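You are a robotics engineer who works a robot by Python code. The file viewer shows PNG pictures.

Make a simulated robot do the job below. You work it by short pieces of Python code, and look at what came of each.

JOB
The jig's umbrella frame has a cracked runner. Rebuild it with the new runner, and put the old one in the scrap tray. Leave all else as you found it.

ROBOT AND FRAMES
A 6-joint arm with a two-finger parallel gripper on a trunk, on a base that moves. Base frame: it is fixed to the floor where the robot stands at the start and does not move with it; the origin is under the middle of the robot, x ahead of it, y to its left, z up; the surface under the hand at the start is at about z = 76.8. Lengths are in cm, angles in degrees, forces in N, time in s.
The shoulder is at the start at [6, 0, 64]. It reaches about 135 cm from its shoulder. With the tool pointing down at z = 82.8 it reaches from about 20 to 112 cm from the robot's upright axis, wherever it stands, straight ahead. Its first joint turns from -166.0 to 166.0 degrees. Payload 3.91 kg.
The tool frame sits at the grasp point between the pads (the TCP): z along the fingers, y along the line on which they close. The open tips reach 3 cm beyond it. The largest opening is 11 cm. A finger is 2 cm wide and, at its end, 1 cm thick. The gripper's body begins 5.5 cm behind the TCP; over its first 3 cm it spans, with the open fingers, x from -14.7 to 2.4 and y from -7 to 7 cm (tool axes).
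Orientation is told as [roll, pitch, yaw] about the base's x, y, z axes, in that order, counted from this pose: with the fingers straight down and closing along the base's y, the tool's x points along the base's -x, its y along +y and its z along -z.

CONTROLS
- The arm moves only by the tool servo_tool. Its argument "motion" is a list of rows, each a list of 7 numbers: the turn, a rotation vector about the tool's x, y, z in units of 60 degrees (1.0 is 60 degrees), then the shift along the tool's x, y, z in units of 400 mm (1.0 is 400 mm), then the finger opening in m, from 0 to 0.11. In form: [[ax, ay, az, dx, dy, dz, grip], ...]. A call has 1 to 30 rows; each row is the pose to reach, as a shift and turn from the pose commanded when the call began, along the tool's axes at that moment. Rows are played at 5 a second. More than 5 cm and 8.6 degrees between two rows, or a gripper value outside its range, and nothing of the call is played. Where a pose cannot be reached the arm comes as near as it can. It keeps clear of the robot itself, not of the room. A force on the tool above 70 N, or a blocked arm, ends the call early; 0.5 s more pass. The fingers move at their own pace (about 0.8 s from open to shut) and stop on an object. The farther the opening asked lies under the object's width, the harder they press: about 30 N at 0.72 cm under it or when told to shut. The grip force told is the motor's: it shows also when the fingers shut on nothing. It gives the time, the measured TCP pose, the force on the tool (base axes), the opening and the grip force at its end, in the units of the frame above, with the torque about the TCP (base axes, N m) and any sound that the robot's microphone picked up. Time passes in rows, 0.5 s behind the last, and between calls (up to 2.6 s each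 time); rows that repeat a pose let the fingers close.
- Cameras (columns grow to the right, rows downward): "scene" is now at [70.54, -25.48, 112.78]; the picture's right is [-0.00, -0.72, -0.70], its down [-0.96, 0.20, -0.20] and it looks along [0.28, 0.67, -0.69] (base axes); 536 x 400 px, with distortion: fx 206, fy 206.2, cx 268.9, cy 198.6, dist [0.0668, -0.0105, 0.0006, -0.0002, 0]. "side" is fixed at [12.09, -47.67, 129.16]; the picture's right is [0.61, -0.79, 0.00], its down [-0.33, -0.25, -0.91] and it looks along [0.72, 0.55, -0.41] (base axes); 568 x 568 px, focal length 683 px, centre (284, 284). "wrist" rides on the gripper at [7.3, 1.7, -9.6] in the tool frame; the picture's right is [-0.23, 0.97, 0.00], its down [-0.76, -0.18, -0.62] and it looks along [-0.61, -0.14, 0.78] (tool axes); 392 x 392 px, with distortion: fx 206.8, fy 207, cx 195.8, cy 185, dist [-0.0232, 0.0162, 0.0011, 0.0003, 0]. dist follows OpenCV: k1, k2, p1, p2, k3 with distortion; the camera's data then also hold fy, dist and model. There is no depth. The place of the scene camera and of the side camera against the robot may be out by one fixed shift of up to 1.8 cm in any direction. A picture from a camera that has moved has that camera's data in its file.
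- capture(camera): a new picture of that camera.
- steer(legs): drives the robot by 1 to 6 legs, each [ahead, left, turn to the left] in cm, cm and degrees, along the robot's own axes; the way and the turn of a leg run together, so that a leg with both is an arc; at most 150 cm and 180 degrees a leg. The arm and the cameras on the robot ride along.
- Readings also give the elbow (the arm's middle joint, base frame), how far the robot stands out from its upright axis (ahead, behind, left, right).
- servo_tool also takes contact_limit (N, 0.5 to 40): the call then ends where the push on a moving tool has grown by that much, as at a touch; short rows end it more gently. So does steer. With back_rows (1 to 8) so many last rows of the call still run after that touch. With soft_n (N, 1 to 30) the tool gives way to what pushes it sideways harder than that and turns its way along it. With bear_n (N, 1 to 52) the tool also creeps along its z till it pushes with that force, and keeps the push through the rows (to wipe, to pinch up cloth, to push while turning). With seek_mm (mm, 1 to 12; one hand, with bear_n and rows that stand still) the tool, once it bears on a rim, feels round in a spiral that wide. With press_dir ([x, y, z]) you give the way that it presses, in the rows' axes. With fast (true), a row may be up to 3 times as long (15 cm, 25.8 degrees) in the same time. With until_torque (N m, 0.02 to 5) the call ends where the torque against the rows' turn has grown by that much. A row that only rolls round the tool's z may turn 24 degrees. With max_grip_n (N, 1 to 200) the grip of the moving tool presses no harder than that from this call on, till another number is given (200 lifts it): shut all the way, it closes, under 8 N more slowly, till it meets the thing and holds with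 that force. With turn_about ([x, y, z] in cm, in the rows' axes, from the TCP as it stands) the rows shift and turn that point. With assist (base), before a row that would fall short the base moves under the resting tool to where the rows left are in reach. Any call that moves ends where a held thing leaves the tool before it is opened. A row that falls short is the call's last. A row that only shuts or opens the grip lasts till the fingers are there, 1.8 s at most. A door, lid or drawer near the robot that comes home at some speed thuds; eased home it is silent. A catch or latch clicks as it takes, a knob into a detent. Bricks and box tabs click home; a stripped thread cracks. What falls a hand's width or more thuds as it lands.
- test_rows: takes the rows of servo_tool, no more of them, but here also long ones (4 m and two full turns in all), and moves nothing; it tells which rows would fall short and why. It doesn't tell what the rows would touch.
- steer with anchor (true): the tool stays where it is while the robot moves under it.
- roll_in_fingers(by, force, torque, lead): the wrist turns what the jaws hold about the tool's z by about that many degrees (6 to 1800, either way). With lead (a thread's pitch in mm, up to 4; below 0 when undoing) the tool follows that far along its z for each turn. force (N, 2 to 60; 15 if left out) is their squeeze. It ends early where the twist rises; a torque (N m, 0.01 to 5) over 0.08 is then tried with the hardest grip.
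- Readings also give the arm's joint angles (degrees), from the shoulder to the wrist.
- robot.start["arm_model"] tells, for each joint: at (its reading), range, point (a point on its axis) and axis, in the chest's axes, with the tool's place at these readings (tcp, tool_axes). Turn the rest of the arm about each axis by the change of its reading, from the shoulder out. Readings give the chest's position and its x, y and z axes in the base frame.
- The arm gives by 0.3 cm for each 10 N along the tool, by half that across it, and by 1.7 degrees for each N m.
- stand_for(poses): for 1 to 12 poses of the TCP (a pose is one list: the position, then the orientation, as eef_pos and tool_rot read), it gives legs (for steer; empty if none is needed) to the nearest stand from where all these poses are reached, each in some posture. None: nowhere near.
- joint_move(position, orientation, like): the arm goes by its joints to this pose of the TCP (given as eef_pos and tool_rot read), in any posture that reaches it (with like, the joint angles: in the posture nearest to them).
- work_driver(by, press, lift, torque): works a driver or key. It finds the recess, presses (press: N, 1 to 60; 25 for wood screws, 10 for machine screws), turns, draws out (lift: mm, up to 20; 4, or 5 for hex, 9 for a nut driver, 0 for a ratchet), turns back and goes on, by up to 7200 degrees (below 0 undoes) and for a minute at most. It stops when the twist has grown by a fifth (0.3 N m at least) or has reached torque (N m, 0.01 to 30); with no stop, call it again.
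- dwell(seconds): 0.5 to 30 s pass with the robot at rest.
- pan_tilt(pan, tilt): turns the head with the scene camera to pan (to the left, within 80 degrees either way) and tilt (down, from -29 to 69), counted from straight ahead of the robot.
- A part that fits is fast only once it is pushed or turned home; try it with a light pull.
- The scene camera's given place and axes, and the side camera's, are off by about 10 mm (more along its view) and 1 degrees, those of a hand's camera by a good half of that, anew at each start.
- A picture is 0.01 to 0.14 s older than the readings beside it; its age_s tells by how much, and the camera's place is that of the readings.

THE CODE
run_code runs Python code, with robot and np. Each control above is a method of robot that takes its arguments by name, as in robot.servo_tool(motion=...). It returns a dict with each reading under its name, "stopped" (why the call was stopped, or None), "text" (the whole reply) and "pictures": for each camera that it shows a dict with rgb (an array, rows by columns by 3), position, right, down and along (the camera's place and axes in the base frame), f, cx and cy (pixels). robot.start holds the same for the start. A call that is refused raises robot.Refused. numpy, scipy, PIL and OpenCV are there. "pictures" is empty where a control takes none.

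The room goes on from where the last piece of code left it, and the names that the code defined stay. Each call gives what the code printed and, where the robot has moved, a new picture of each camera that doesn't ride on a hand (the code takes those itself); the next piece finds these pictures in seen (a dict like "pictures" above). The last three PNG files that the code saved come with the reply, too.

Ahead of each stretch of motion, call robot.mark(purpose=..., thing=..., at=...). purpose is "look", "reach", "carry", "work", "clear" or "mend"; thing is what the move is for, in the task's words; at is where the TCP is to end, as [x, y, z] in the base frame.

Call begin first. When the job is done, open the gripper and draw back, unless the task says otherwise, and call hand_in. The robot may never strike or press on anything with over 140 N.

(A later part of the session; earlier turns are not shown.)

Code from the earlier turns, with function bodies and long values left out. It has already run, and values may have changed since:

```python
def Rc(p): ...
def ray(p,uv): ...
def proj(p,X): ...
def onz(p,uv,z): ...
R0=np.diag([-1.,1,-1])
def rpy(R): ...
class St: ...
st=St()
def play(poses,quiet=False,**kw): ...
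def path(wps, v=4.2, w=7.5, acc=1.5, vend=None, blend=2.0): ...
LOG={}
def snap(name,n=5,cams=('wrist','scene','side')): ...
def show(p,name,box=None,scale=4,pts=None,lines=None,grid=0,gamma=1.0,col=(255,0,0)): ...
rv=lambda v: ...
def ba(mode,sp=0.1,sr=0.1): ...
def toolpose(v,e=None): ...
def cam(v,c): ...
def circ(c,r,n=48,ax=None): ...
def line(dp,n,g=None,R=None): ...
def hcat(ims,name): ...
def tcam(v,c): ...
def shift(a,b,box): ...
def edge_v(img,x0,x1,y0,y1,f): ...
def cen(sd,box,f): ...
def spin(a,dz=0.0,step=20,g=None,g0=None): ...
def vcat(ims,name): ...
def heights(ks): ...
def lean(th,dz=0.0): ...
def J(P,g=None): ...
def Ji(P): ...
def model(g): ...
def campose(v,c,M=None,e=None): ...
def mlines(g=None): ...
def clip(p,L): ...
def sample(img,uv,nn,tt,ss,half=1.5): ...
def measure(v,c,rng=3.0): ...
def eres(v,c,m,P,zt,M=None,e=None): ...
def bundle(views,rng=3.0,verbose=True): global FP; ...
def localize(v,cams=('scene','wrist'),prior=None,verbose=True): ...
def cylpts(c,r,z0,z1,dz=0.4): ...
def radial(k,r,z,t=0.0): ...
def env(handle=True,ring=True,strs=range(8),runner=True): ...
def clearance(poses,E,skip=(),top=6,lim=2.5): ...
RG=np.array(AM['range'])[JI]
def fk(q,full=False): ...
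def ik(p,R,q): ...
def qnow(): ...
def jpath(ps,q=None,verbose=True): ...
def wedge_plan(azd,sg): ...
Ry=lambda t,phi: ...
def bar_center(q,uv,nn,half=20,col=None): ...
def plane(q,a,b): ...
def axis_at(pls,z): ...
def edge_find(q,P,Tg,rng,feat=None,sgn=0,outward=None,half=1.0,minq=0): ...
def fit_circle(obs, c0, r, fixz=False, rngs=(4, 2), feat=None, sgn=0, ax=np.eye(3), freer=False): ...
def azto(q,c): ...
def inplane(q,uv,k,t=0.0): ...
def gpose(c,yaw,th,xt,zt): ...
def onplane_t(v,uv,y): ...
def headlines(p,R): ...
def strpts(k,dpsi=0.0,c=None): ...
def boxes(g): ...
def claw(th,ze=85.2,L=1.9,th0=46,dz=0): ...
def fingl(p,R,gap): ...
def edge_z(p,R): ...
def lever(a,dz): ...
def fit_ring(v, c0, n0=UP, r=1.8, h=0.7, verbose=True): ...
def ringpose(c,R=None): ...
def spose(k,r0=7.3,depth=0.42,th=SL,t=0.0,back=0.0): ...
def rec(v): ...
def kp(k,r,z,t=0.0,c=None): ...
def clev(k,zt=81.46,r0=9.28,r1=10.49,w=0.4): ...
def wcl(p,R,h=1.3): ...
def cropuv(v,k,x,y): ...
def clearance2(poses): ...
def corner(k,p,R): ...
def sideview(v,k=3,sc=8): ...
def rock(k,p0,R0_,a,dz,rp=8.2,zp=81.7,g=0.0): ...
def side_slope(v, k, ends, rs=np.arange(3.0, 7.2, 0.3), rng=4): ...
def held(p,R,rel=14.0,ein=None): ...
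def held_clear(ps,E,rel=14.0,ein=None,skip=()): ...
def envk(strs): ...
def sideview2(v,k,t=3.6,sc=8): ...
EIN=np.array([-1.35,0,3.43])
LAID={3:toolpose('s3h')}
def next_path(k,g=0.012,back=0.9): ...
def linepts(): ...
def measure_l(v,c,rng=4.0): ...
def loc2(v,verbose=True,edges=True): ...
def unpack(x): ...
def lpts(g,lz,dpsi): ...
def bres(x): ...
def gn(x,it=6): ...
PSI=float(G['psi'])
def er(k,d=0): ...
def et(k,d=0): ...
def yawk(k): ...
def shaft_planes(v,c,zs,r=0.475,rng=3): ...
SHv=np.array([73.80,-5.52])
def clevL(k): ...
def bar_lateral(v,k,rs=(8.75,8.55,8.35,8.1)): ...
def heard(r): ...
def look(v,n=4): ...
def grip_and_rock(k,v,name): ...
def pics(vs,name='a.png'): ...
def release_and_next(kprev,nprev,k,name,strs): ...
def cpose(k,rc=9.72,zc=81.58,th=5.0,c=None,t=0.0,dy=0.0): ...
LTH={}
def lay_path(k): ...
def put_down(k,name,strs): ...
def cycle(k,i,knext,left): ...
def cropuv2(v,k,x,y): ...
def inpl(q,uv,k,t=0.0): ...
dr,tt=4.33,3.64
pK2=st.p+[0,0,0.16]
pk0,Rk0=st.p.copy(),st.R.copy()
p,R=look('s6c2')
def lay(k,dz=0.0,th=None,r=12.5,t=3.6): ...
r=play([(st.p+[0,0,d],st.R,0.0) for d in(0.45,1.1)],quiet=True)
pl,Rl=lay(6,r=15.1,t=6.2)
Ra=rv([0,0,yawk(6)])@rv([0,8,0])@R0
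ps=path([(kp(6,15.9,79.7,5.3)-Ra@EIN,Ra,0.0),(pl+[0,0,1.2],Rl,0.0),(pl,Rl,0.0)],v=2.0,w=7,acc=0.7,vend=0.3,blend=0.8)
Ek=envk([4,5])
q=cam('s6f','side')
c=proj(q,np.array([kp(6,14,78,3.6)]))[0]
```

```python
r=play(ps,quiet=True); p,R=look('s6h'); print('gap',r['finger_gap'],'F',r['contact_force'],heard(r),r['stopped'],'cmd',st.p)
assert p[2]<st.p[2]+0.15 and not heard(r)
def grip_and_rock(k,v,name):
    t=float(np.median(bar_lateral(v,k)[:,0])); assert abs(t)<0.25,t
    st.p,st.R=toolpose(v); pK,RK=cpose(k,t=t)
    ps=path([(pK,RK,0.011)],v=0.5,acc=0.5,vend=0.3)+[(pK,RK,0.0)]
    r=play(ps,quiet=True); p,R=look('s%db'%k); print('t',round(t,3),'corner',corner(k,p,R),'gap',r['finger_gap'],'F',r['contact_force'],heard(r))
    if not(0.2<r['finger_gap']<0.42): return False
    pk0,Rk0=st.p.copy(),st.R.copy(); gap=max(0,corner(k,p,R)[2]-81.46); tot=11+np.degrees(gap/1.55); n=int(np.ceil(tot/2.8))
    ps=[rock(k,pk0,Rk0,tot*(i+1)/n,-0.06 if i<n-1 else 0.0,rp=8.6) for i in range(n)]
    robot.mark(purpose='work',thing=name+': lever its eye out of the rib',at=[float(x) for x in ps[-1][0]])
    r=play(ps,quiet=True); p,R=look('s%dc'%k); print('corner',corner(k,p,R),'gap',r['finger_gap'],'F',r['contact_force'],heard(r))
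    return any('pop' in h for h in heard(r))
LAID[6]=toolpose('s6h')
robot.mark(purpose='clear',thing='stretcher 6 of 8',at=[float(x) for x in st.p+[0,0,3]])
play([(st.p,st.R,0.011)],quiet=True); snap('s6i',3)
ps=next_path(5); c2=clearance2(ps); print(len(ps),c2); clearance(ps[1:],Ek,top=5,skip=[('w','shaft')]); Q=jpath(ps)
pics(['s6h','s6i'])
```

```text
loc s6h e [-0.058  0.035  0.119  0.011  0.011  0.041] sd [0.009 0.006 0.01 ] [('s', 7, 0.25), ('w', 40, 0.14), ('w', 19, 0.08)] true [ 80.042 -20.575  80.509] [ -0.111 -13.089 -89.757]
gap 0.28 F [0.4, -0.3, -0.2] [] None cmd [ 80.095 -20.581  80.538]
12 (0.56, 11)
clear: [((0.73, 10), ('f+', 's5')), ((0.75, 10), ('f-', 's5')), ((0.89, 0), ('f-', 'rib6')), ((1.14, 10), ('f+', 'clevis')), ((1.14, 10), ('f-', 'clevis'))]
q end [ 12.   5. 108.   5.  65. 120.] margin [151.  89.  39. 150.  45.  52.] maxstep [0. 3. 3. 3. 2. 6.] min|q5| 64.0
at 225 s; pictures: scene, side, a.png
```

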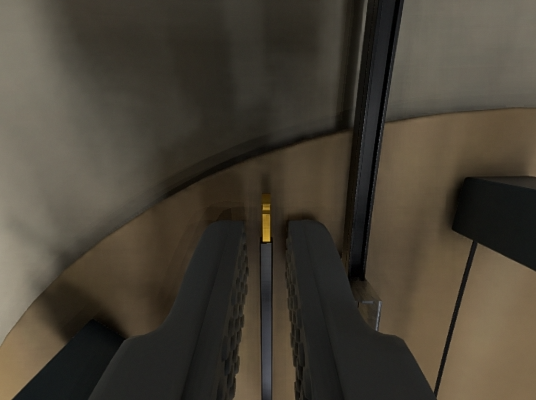

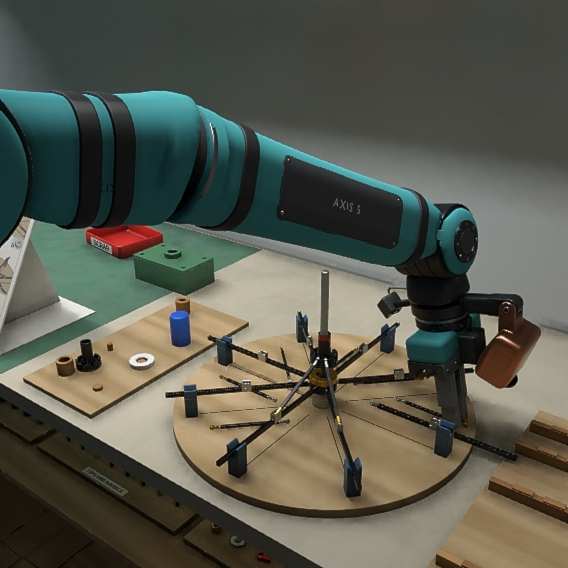

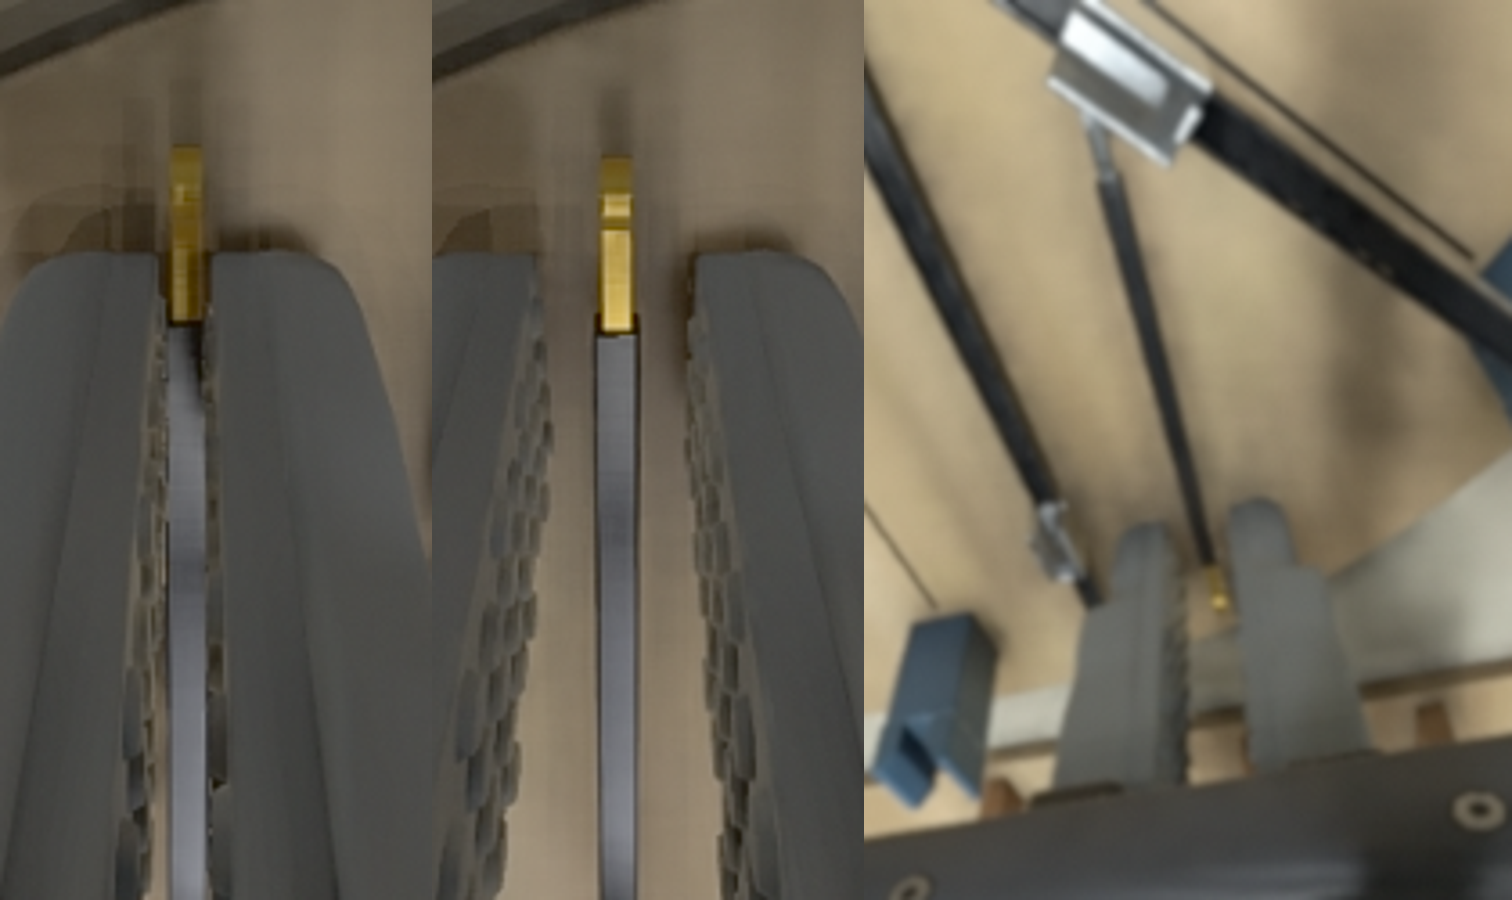

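```python
robot.mark(purpose='reach',thing='stretcher 7 of 8',at=[float(x) for x in cpose(5)[0]])
r=play(ps,quiet=True); p,R=look('s5a'); print('corner',corner(5,p,R),r['stopped'],heard(r))
ok=grip_and_rock(5,'s5a','stretcher 7 of 8'); print('popped',ok)
pics(['s5a','s5b','s5c'])
q=qnow()
for y in(-150,-165,yawk(4)-360): q=ik(*gpose([*(SHv+[-9,0]),82],y,5,-1,3),q)
for P_ in (cpose(4),cpose(4,th=18),lay(4,th=-15),lay(4,th=-10)): print(ik(*P_,q).round(1))
print(robot.start['arm_model'])
```

```text
loc s5a e [-0.042 -0.077  0.002 -0.009  0.193  0.084] sd [0.006 0.008 0.005] [('s', 23, 0.13), ('w', 31, 0.18), ('s', 53, 0.09), ('w', 20, 0.06)] true [ 67.448 -11.867  85.612] [  -0.031    4.958 -134.628]
corner [ 9.717 -0.062 82.536] None []
loc s5b e [ 0.095 -0.004 -0.022 -0.094  0.078  0.083] sd [0.006 0.008 0.005] [('s', 20, 0.23), ('w', 23, 0.2), ('s', 55, 0.1), ('w', 24, 0.09)] true [ 67.415 -11.924  84.558] [  -0.089    5.078 -134.716]
t -0.076 corner [ 9.774 -0.05  81.481] gap 0.28 F [0.1, 1.4, 0.0] []
loc s5c e [ 0.027  0.003 -0.012 -0.017  0.004  0.003] sd [0.006 0.007 0.005] [('s', 22, 0.25), ('w', 14, 0.13), ('s', 60, 0.07), ('w', 62, 0.07)] true [ 66.987 -12.327  84.608] [   0.01    16.985 -134.694]
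corner [ 9.711 -0.065 81.447] gap 0.28 F [1.6, 0.4, 6.1] ['heard: pop']
popped True
[  5.7   0.8 113.2   0.7  61.  173.6]
[  6.3  -3.9 119.1   2.9  46.9 171.7]
[  8.7   6.3 112.3  -2.3  76.3 171.8]
[  9.    4.5 113.8  -1.6  71.6 171.3]
{'at': [33.58, 0.48, 0.0, 88.86, 0.05, 90.55, -33.56], 'range': [[-164.0, 164.0], [-84.0, 118.0], [0.0, 0.0], [2.0, 147.0], [-164.0, 164.0], [-115.0, 115.0], [-172.0, 172.0]], 'point': [[-0.13, 0.06, -14.93], [-0.17, 0.07, 0.07], [-0.1, 0.01, 17.85], [3.93, -2.69, 59.32], [18.46, -12.34, 64.2], [49.46, -32.92, 64.73], [49.49, -32.93, 57.73]], 'axis': [[0.0027, -0.0012, -1.0], [0.5531, 0.8331, 0.0005], [0.0, 0.0, 0.0], [0.5531, 0.8331, 0.0005], [0.833, -0.553, 0.0144], [0.5531, 0.8331, 0.0014], [0.0048, -0.0015, -1.0]], 'slides': [False, False, False, False, False, False, False], 'tcp': [49.56, -32.95, 44.23], 'tool_axes': [[-1.0, 0.0003, -0.0048], [0.0003, 1.0, -0.0015], [0.0048, -0.0015, -1.0]]}
at 231 s; pictures: scene, side, a.png
```

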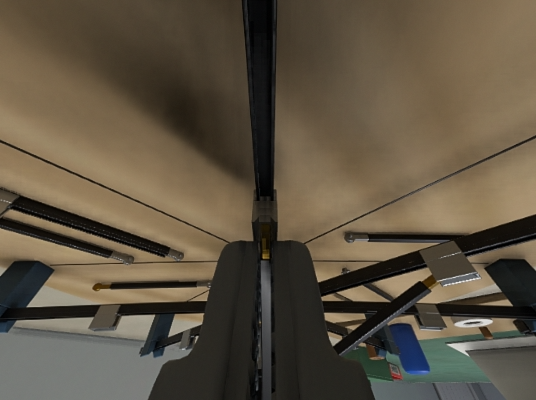

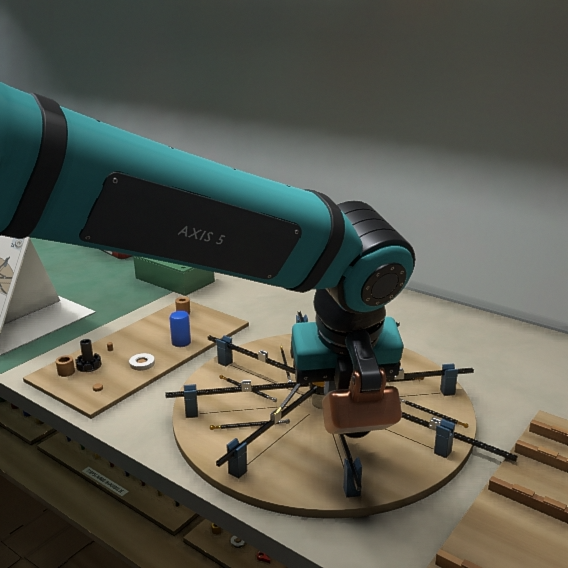

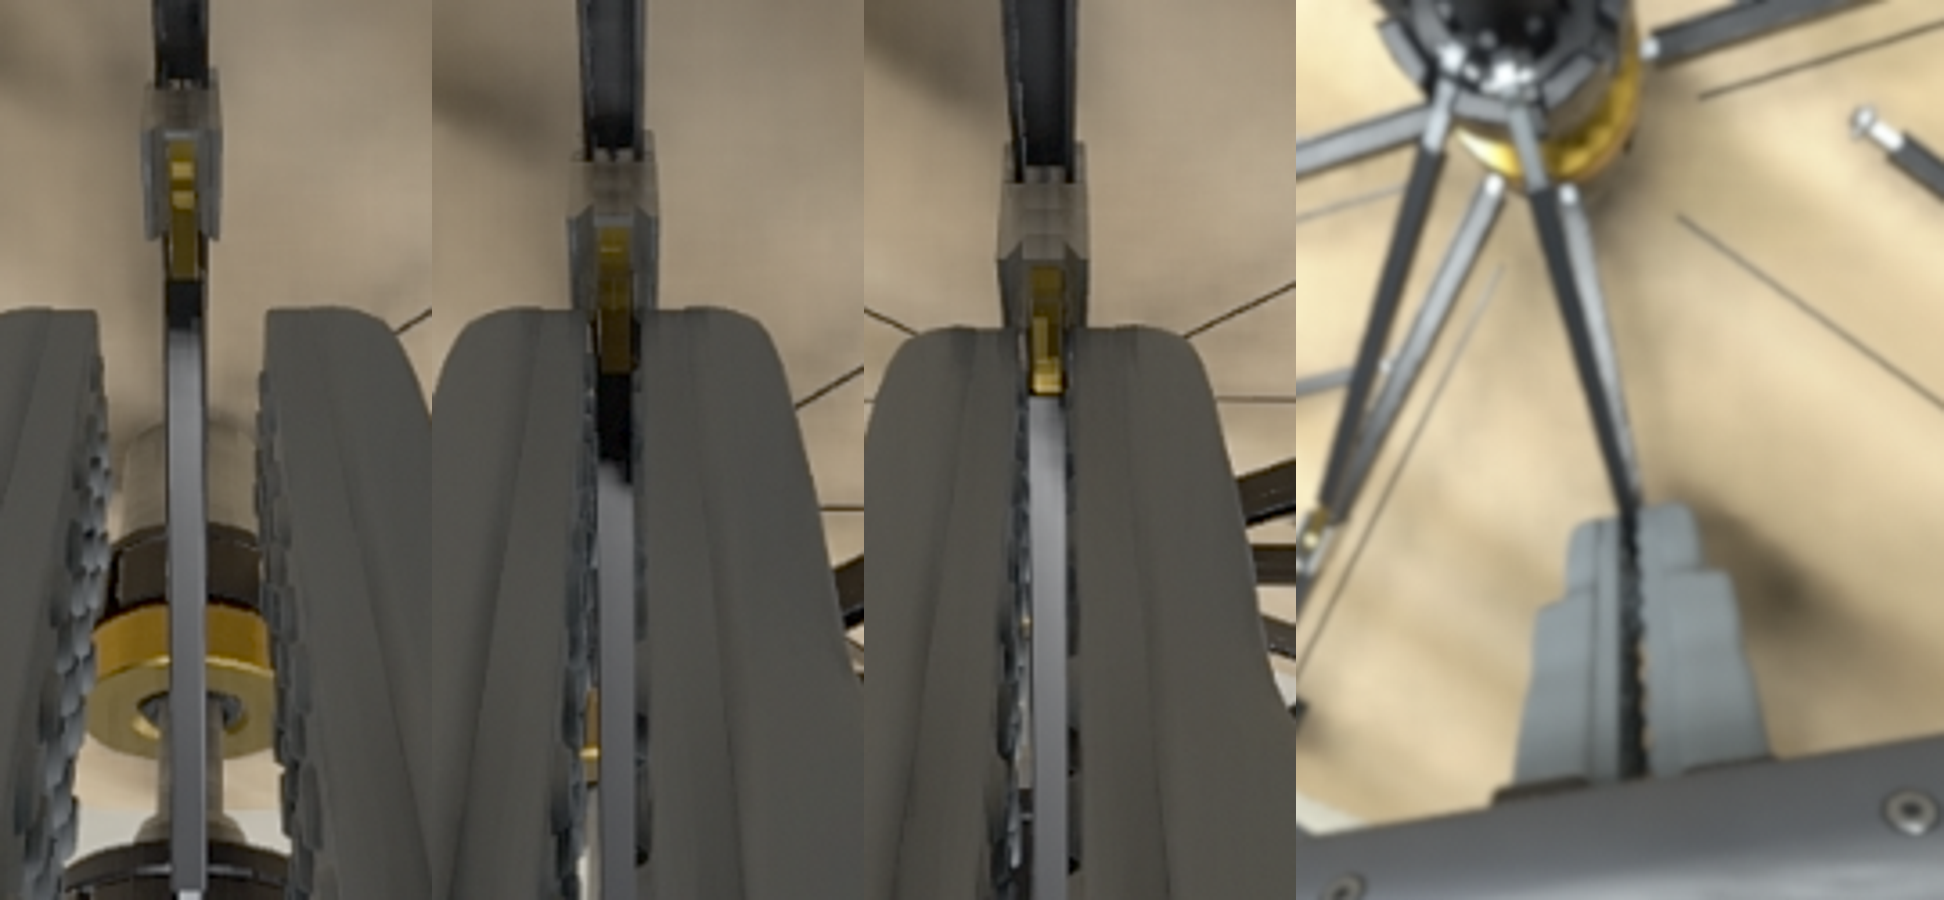

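```python
DY={4:2.2}
def yawk(k): return (-180 if k==4 else ((45*k+135)%360)-135)+PSI+DY.get(k,0)
def rock(k,p0,R0_,a,dz,rp=8.2,zp=81.7,g=0.0):
    piv=kp(k,rp,zp); Q=rv(et(k,DY.get(k,0))*a); return piv+[0,0,dz]+Q@(p0-piv),Q@R0_,g
def cpose(k,rc=9.72,zc=81.59,th=5.0,c=None,t=0.0,dy=0.0):
    return gpose(kp(k,rc,zc,t+1.5*np.radians(DY.get(k,0)),c),yawk(k)+dy,th,-1.0,3.0)
def put_down(k,name,strs):
    robot.mark(purpose='carry',thing=name+': lay it on the jig beside its rib',at=[float(x) for x in lay(k)[0]])
    r=play([(st.p+[0,0,d],st.R,0.0) for d in(0.45,1.1)],quiet=True); assert not heard(r),heard(r)
    p,R=toolpose('s%db'%k); gap=max(0,corner(k,p,R)[2]-81.46); LTH[k]=th=-(20.6-rpy(R)[1]-np.degrees(gap/1.55)-0.3); print('lay pitch',round(th,1))
    Ra=rv([0,0,yawk(k)])@rv([0,4,0])@R0; Rb=lay(k,th=th)[1]; pa=kp(k,12.2,83.1,2.0)-Ra@EIN
    ps=path([(st.p+[0,0,0.7],st.R,0.0),(pa,Ra,0.0),(lay(k,3.0,th)[0],Rb,0.0),(lay(k,0.0,th)[0],Rb,0.0)],v=2.2,w=7,acc=0.8,vend=0.3,blend=1.0)
    Ek=envk(strs); g_=[(p,R,0.003) for p,R,g in ps]
    print(len(ps),clearance2(ps)); clearance(g_[1:],Ek,top=4,skip=[('w','shaft')]); held_clear(ps[1:],Ek,-LTH[k]); Q=jpath(ps); assert np.minimum(Q-RG[:,0],RG[:,1]-Q).min()>-0.3
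    r=play(ps,quiet=True); p,R=look('s%dh'%k); print('gap',r['finger_gap'],'F',r['contact_force'],heard(r),r['stopped'],'cmd',st.p)
    return r
cycle(5,7,4,[4])
```

```text
lay pitch -14.4
12 (3.3, 3)
clear: [((0.29, 10), ('f-', 'bench')), ((0.3, 10), ('f+', 'bench')), ((1.42, 3), ('f-', 'clevis')), ((1.6, 8), ('F-', 'ribs'))]
held: [((0.62, 5), 'ribs'), ((1.01, 0), 'runner'), ((1.1, 0), 'clevis'), ((1.31, 0), 'shaft')]
q end [ 12.  11. 106. -13.  71. 128.] margin [148.  86.  36. 147.  41.  44.] maxstep [1. 2. 2. 6. 3. 3.] min|q5| 59.0
loc s5h e [-0.032 -0.091 -0.081  0.14   0.067 -0.007] sd [0.007 0.009 0.004] [('s', 6, 0.34), ('w', 25, 0.15), ('s', 5, 0.19), ('w', 39, 0.11)] true [ 67.508 -17.071  80.509] [  -0.051  -13.948 -134.67 ]
gap 0.28 F [-0.2, -1.2, 1.2] [] None cmd [ 67.579 -16.944  80.485]
12 (0.32, 11)
clear: [((0.72, 10), ('f+', 's4')), ((0.77, 10), ('f-', 's4')), ((1.14, 10), ('f-', 'clevis')), ((1.17, 10), ('f+', 'clevis'))]
q end [  6.   1. 113.   1.  62. 171.] margin [152.  84.  34. 151.  40.   1.] maxstep [1. 2. 2. 3. 2. 7.] min|q5| 62.0
loc s4a e [ 0.113  0.114  0.033 -0.014 -0.094  0.009] sd [0.007 0.008 0.005] [('s', 36, 0.18), ('w', 43, 0.16), ('s', 41, 0.04)] true [64.713 -5.626 85.493] [   0.118    4.794 -177.589]
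corner [ 9.832  0.081 82.42 ] None []
loc s4b e [ 0.076  0.06   0.148 -0.088  0.137  0.085] sd [0.008 0.007 0.005] [('s', 29, 0.31), ('w', 40, 0.15), ('s', 43, 0.03), ('w', 1, 0.27)] true [64.876 -5.56  84.648] [  -0.417    5.26  -177.707]
t 0.022 corner [ 9.645 -0.014 81.569] gap 0.27 F [-0.6, -0.2, 0.1] []
loc s4c e [ 0.022 -0.04   0.024 -0.079  0.112 -0.03 ] sd [0.007 0.01  0.005] [('s', 28, 0.2), ('w', 31, 0.16), ('s', 41, 0.06), ('w', 33, 0.09)] true [64.162 -5.6   84.614] [  -0.321   20.085 -177.503]
corner [ 9.548 -0.001 81.453] gap 0.29 F [1.0, 1.0, 4.7] ['heard: pop']
popped True
at 242 s; pictures: scene, side, a.png
```

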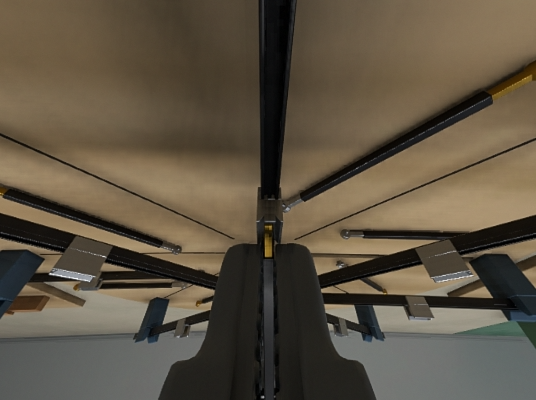

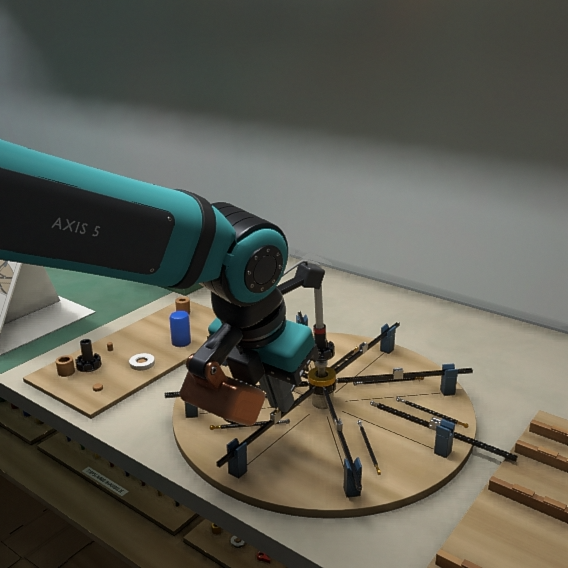

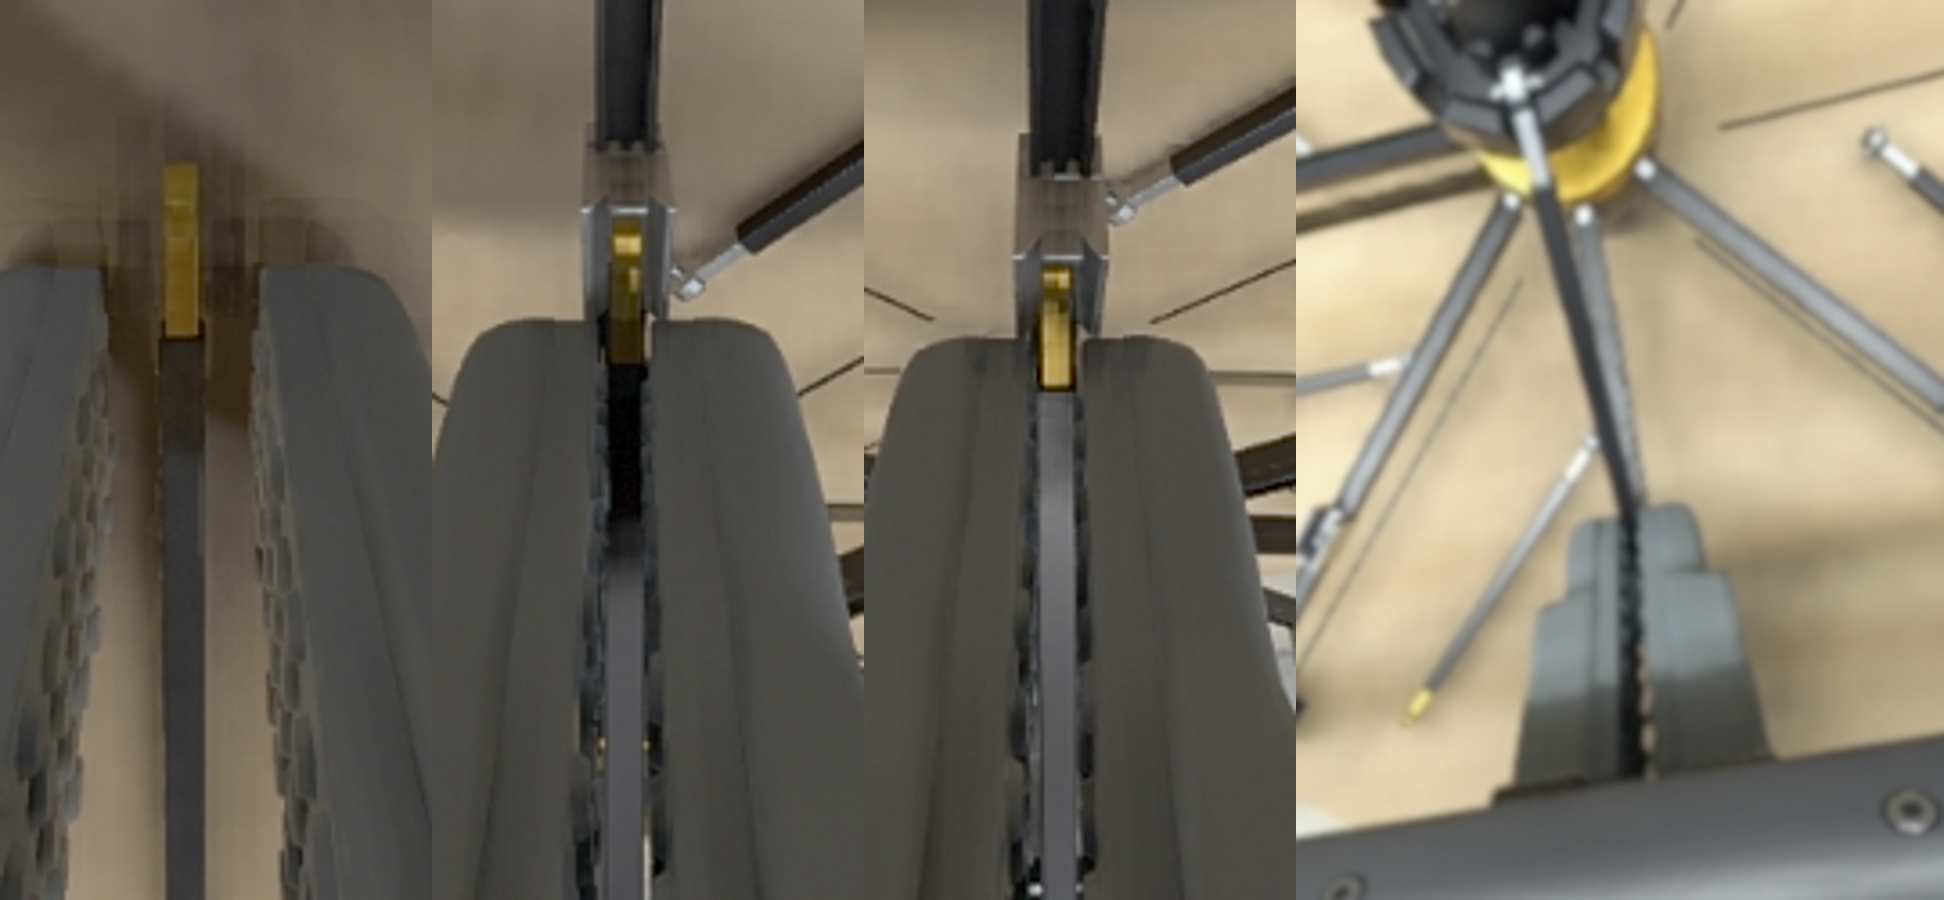

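```python
cycle(4,8,None,[])
LAID[4]=toolpose('s4h')
robot.mark(purpose='clear',thing='stretcher 8 of 8',at=[float(x) for x in st.p+[0,0,3]])
play([(st.p,st.R,0.011)],quiet=True); snap('s4i',3)
pics(['s4h','s4i'])
q=cam('s4i','side'); show(q,'b.png',box=(60,200,260,320),scale=7,gamma=0.8,grid=20)
show(cam('board2','wrist'),'c.png',scale=2.5)
```

```text
lay pitch -11.0
11 (3.0, 4)
clear: [((0.35, 9), ('f+', 'bench')), ((0.39, 9), ('f-', 'bench')), ((1.41, 3), ('f-', 'clevis')), ((1.56, 8), ('F-', 'ribs'))]
held: [((0.73, 5), 'ribs'), ((0.93, 0), 'runner'), ((1.05, 0), 'clevis'), ((1.23, 0), 'shaft')]
q end [  9.   5. 114.  -2.  72. 170.] margin [155.  79.  28. 159.  40.   2.] maxstep [0. 2. 2. 1. 7. 0.] min|q5| 46.0
loc s4h e [-0.118 -0.105 -0.064  0.063 -0.336  0.034] sd [0.015 0.01  0.005] [('s', 6, 0.37), ('w', 19, 0.21), ('s', 5, 0.27), ('w', 37, 0.1)] true [61.502 -9.235 80.686] [  -0.447  -10.361 -177.258]
gap 0.29 F [0.5, 0.6, 1.3] [] None cmd [61.323 -9.199 80.609]
at 246 s; pictures: scene, side, a.png, b.png, c.png
```

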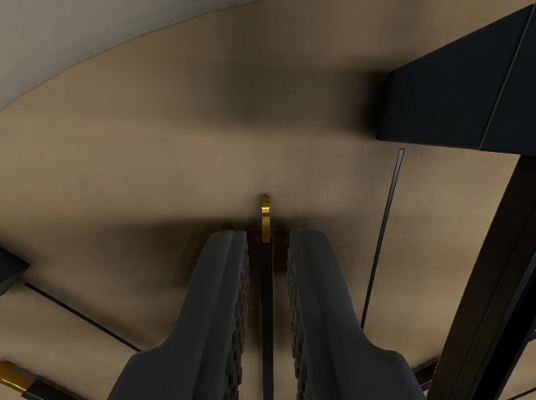

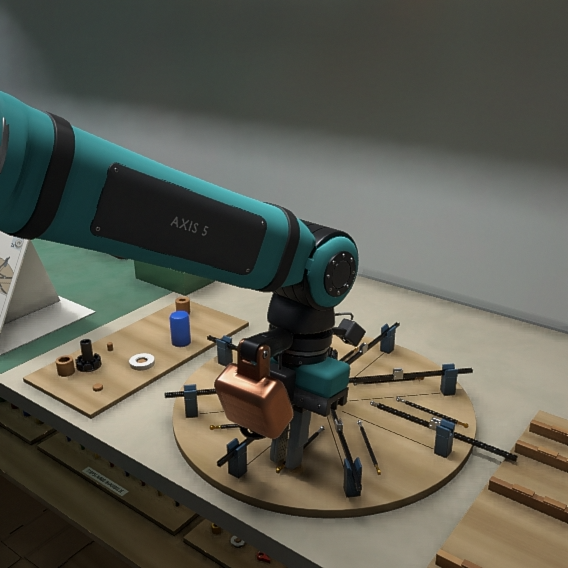

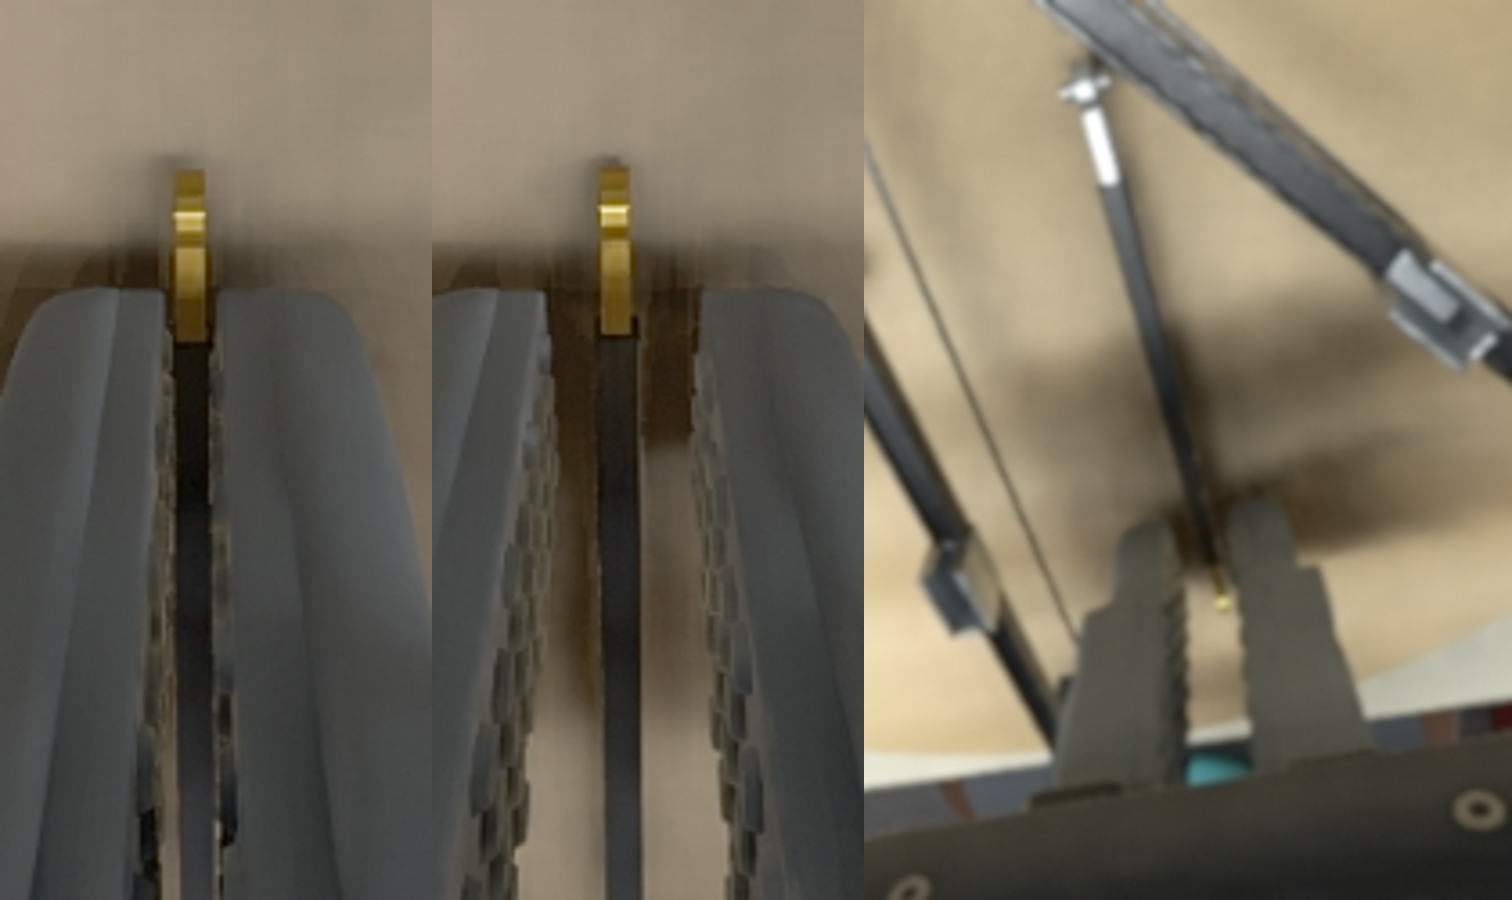

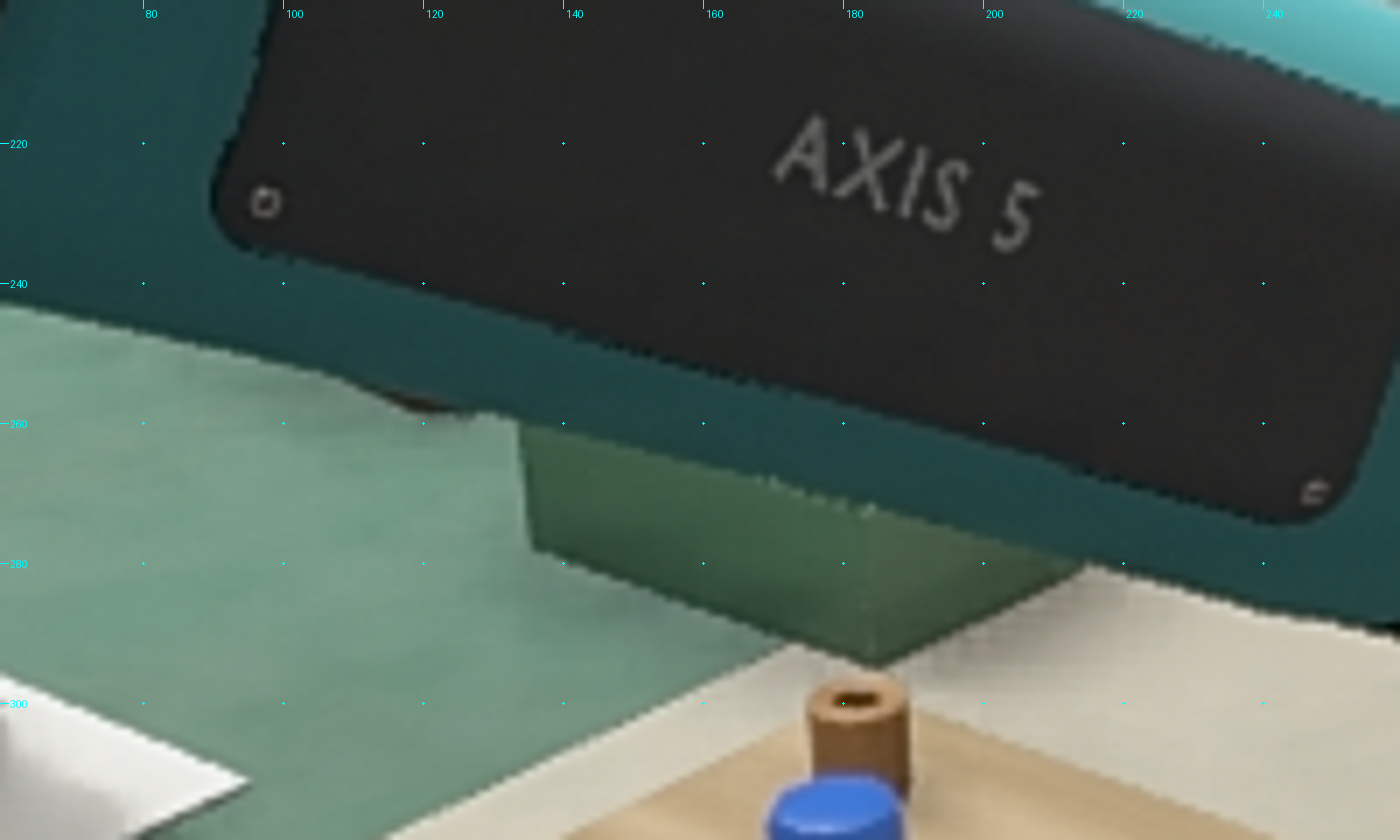

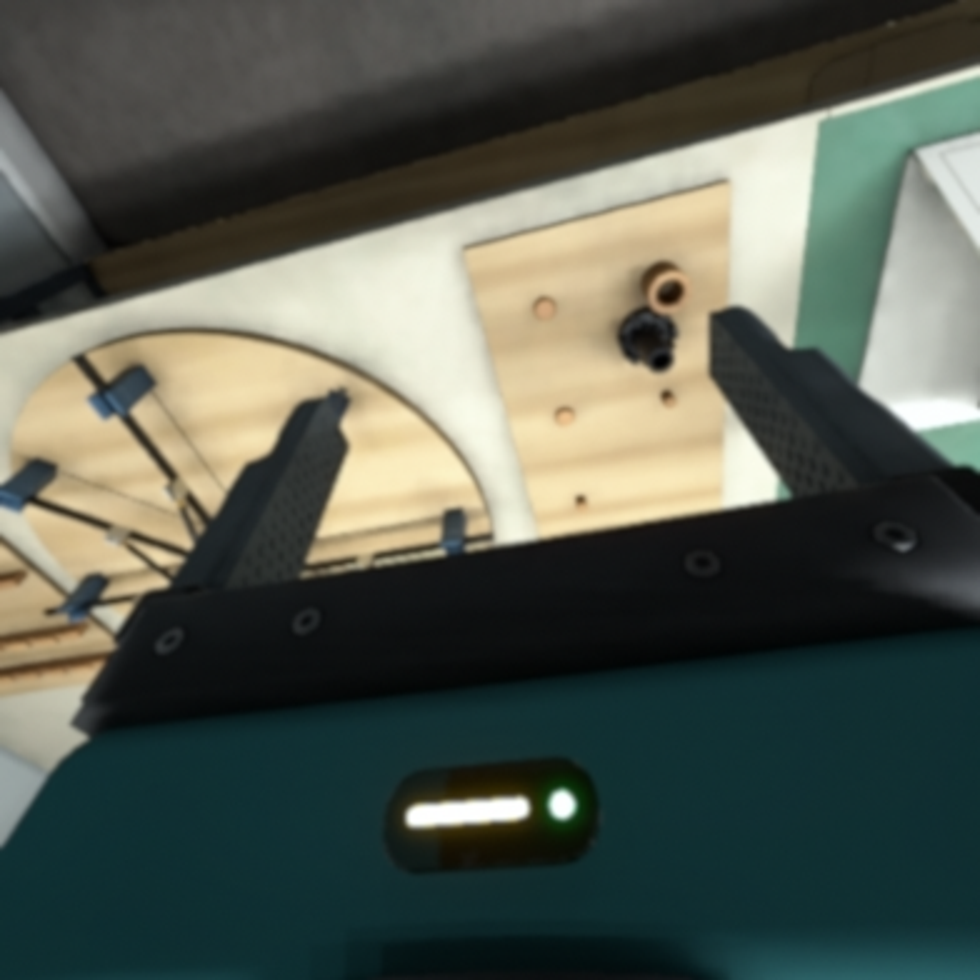

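```python
q=cam('s2a','side'); show(q,'a.png',box=(70,205,230,305),scale=9,gamma=0.8,grid=10)
for v in LOG:
    if 'R' not in LOG[v] or 'scene' not in LOG[v]: continue
    for c in('scene','wrist'):
        try: q=cam(v,c)
        except Exception: continue
        X=np.array([94,57,78.]); d=Rc(q)@(X-q['position'])
        if d[2]>0 and np.hypot(d[0],d[1])/d[2]<1.4:
            uv=proj(q,X[None])[0]; H,W_=q['rgb'].shape[:2]
            if 5<uv[0]<W_-5 and 5<uv[1]<H-5:
                px=q['rgb'][int(uv[1]),int(uv[0])]
                if px[0]>1.6*px[1] and px[0]>40: print(v,c,uv.round(0),round(np.linalg.norm(d)),end=' ; ')
```

```text
start scene [184. 200.] 93 ; hturn2 wrist [ 16. 261.] 77 ; u150b scene [520. 369.] 72 ;
at 246 s; pictures: a.png
```

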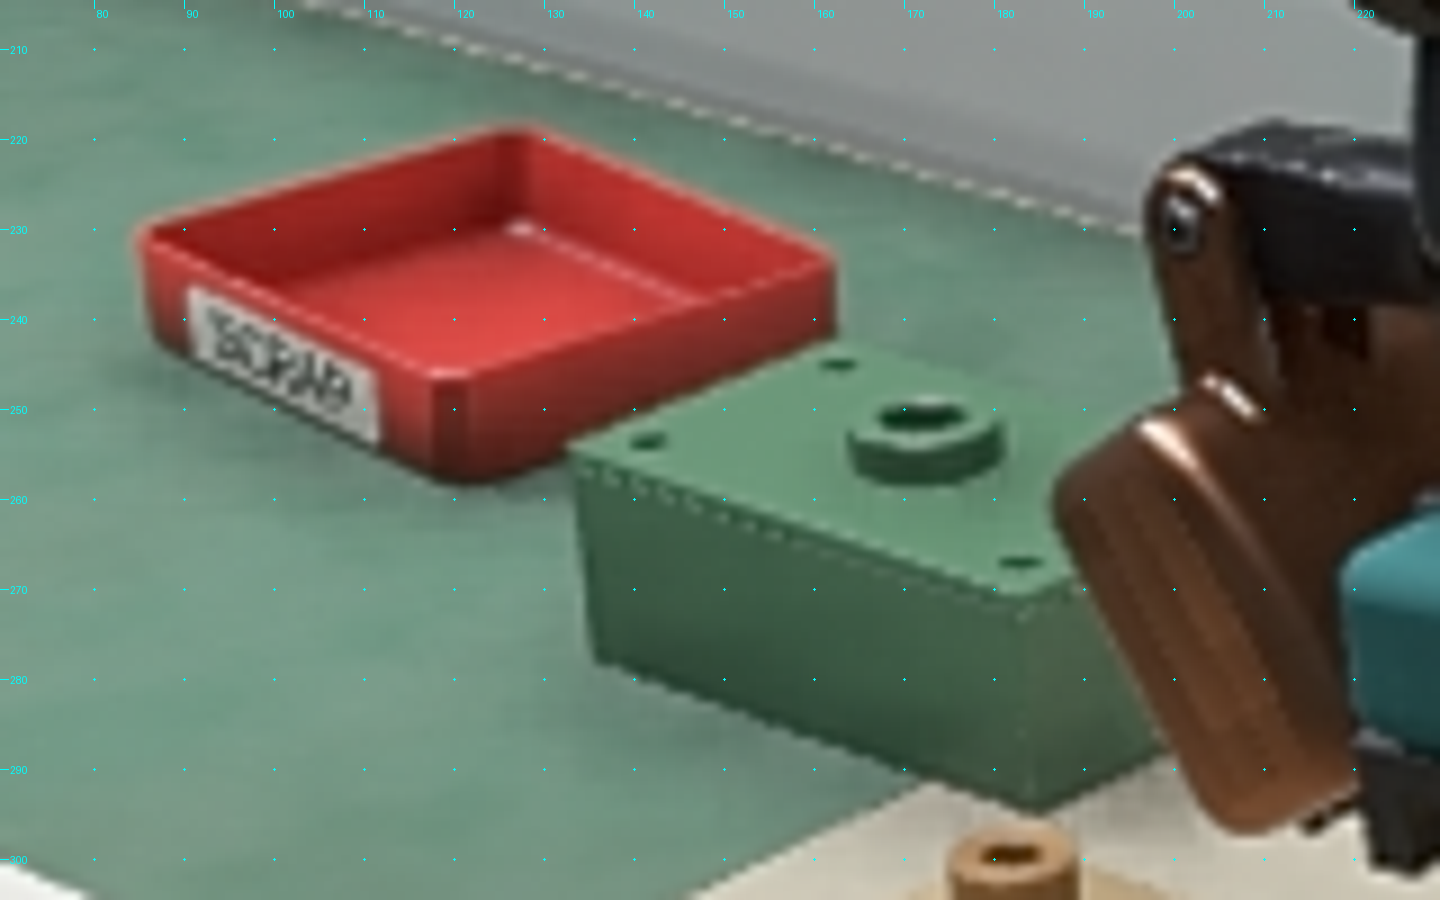

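```python
q=cam('s2a','side')
b0=onz(q,(120,258),76.15); print('near bottom corner',b0)
o,d=ray(q,(119.5,246)); t=((b0-o)[:2]@d[:2])/(d[:2]@d[:2]); zr=(o+d*t)[2]; print('rim z',zr)
TC=[onz(q,uv,zr) for uv in[(119.5,246.3),(84.5,230.5),(127,218.3),(162.5,233)]]; print(np.round(TC,1),np.mean(TC,0))
g0=onz(q,(184.5,294.5),76.15); o,d=ray(q,(183,270.5)); t=((g0-o)[:2]@d[:2])/(d[:2]@d[:2]); zg=(o+d*t)[2]; print('green',g0,zg,[onz(q,uv,zg).round(1) for uv in[(132.5,254),(163,242)]])
q0=cam('start','scene'); show(q0,'a.png',scale=2.5,pts=np.array(TC),gamma=0.8)
for yaw in(-135,-112.5,-90,-67.5,180,157.5):
    qq=qnow()
    for y in np.linspace(-177,yaw if yaw<0 else yaw-360,4): qq=ik(*gpose([*SHv,87],y,28,0,2),qq)
    q1=qq.copy()
    for s in np.linspace(0,1,10): qq=ik(*gpose(np.r_[SHv,87]*(1-s)+np.array([*np.mean(TC,0)[:2],79.5])*s,yaw,28,0,2),qq)
    print(yaw,q1.round(0),qq.round(0))
```

```text
near bottom corner [92.425 57.09  76.15 ]
rim z 78.73286806879295
[[ 92.5  56.9  78.7]
 [ 94.1  70.2  78.7]
 [104.8  69.   78.7]
 [102.9  55.6  78.7]] [98.574 62.907 78.733]
green [87.973 34.259 76.15 ] 80.82255538167745 [array([87.9, 47.4, 80.8]), array([95.6, 47.4, 80.8])]
-135 [ 12.   4. 107.  29.  56. 109.] [-33.  47.  49.   7.  56. 166.]
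-112.5 [ 14.   8. 103.  30.  68.  88.] [-31.  50.  44.  18.  64. 139.]
-90 [13. 12. 98. 28. 79. 69.] [-29.  56.  32.  25.  78. 117.]
-67.5 [12. 15. 93. 23. 88. 51.] [-29.  68.  10.  28.  98. 102.]
180 [  6.   0. 112.   4.  40. 172.] [-37.  50.  44. -18.  64. 222.]
157.5 [  2.   1. 111. -14.  42. 209.] [-39.  56.  32. -25.  79. 243.]
at 246 s; pictures: a.png
```

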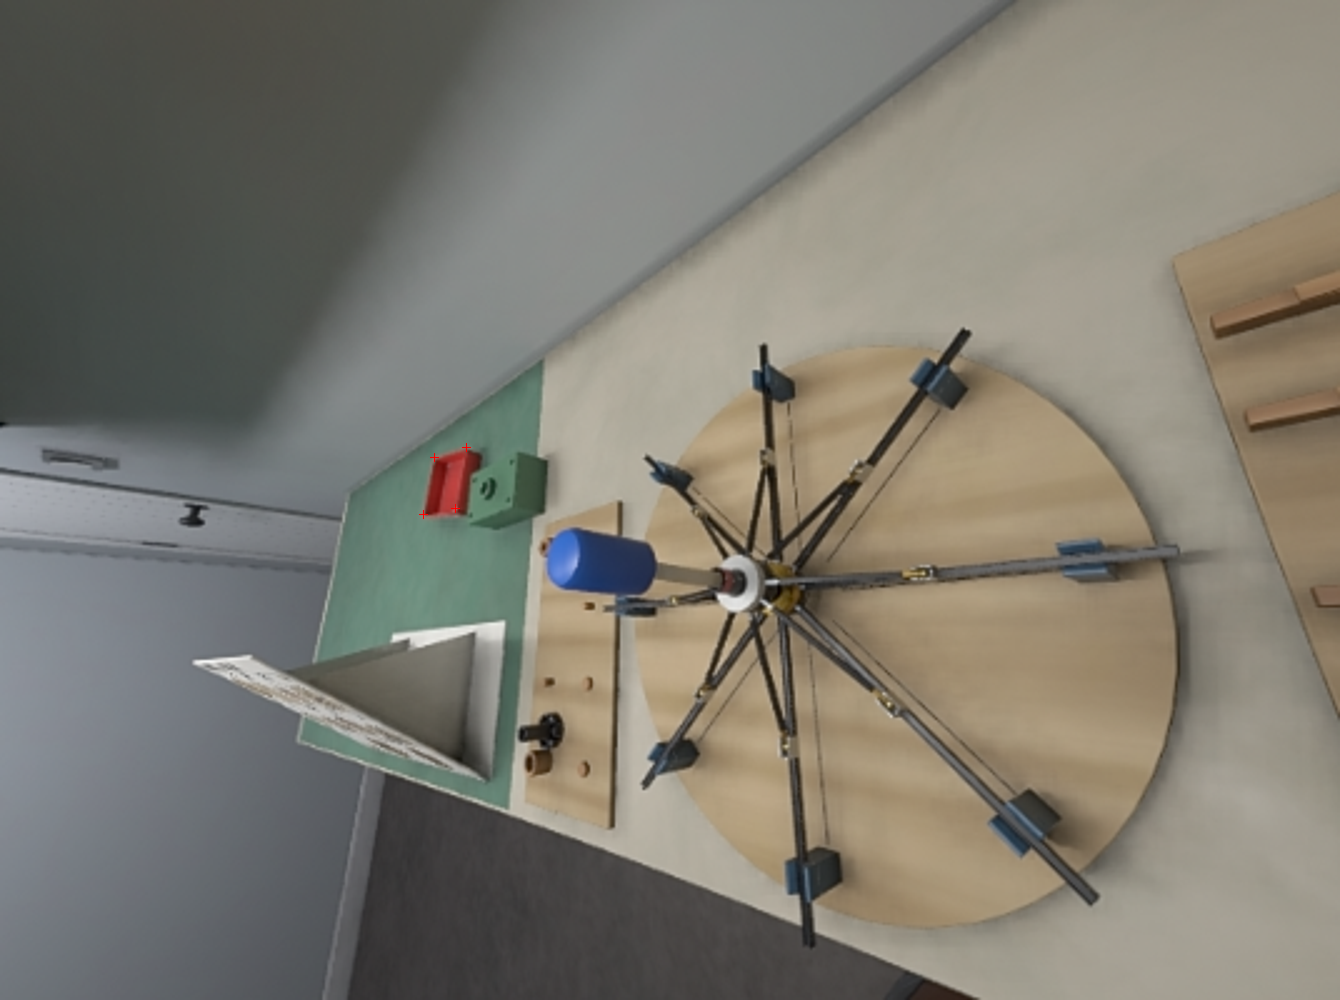

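```python
qs=cam('start','scene'); qc=cam('card','scene')
o,d=ray(qs,(193/2.5,661/2.5)); print('start ray to card corner',[(o+d*(y-o[1])/d[1]).round(1) for y in(39,41,43)])
qd=cam('s2a','side'); print('card foot',onz(qd,(95,311),76.2))
CARD=np.array([(56+14*t,y,76+29*t) for t in np.linspace(0,1,30) for y in np.arange(40.5,82,2)])
```

```text
start ray to card corner [array([ 69.5,  39. , 106.4]), array([ 69.5,  41. , 106.3]), array([ 69.5,  43. , 106.1])]
card foot [74.08  41.729 76.2  ]
at 246 s; pictures: none, as the robot has not moved
```

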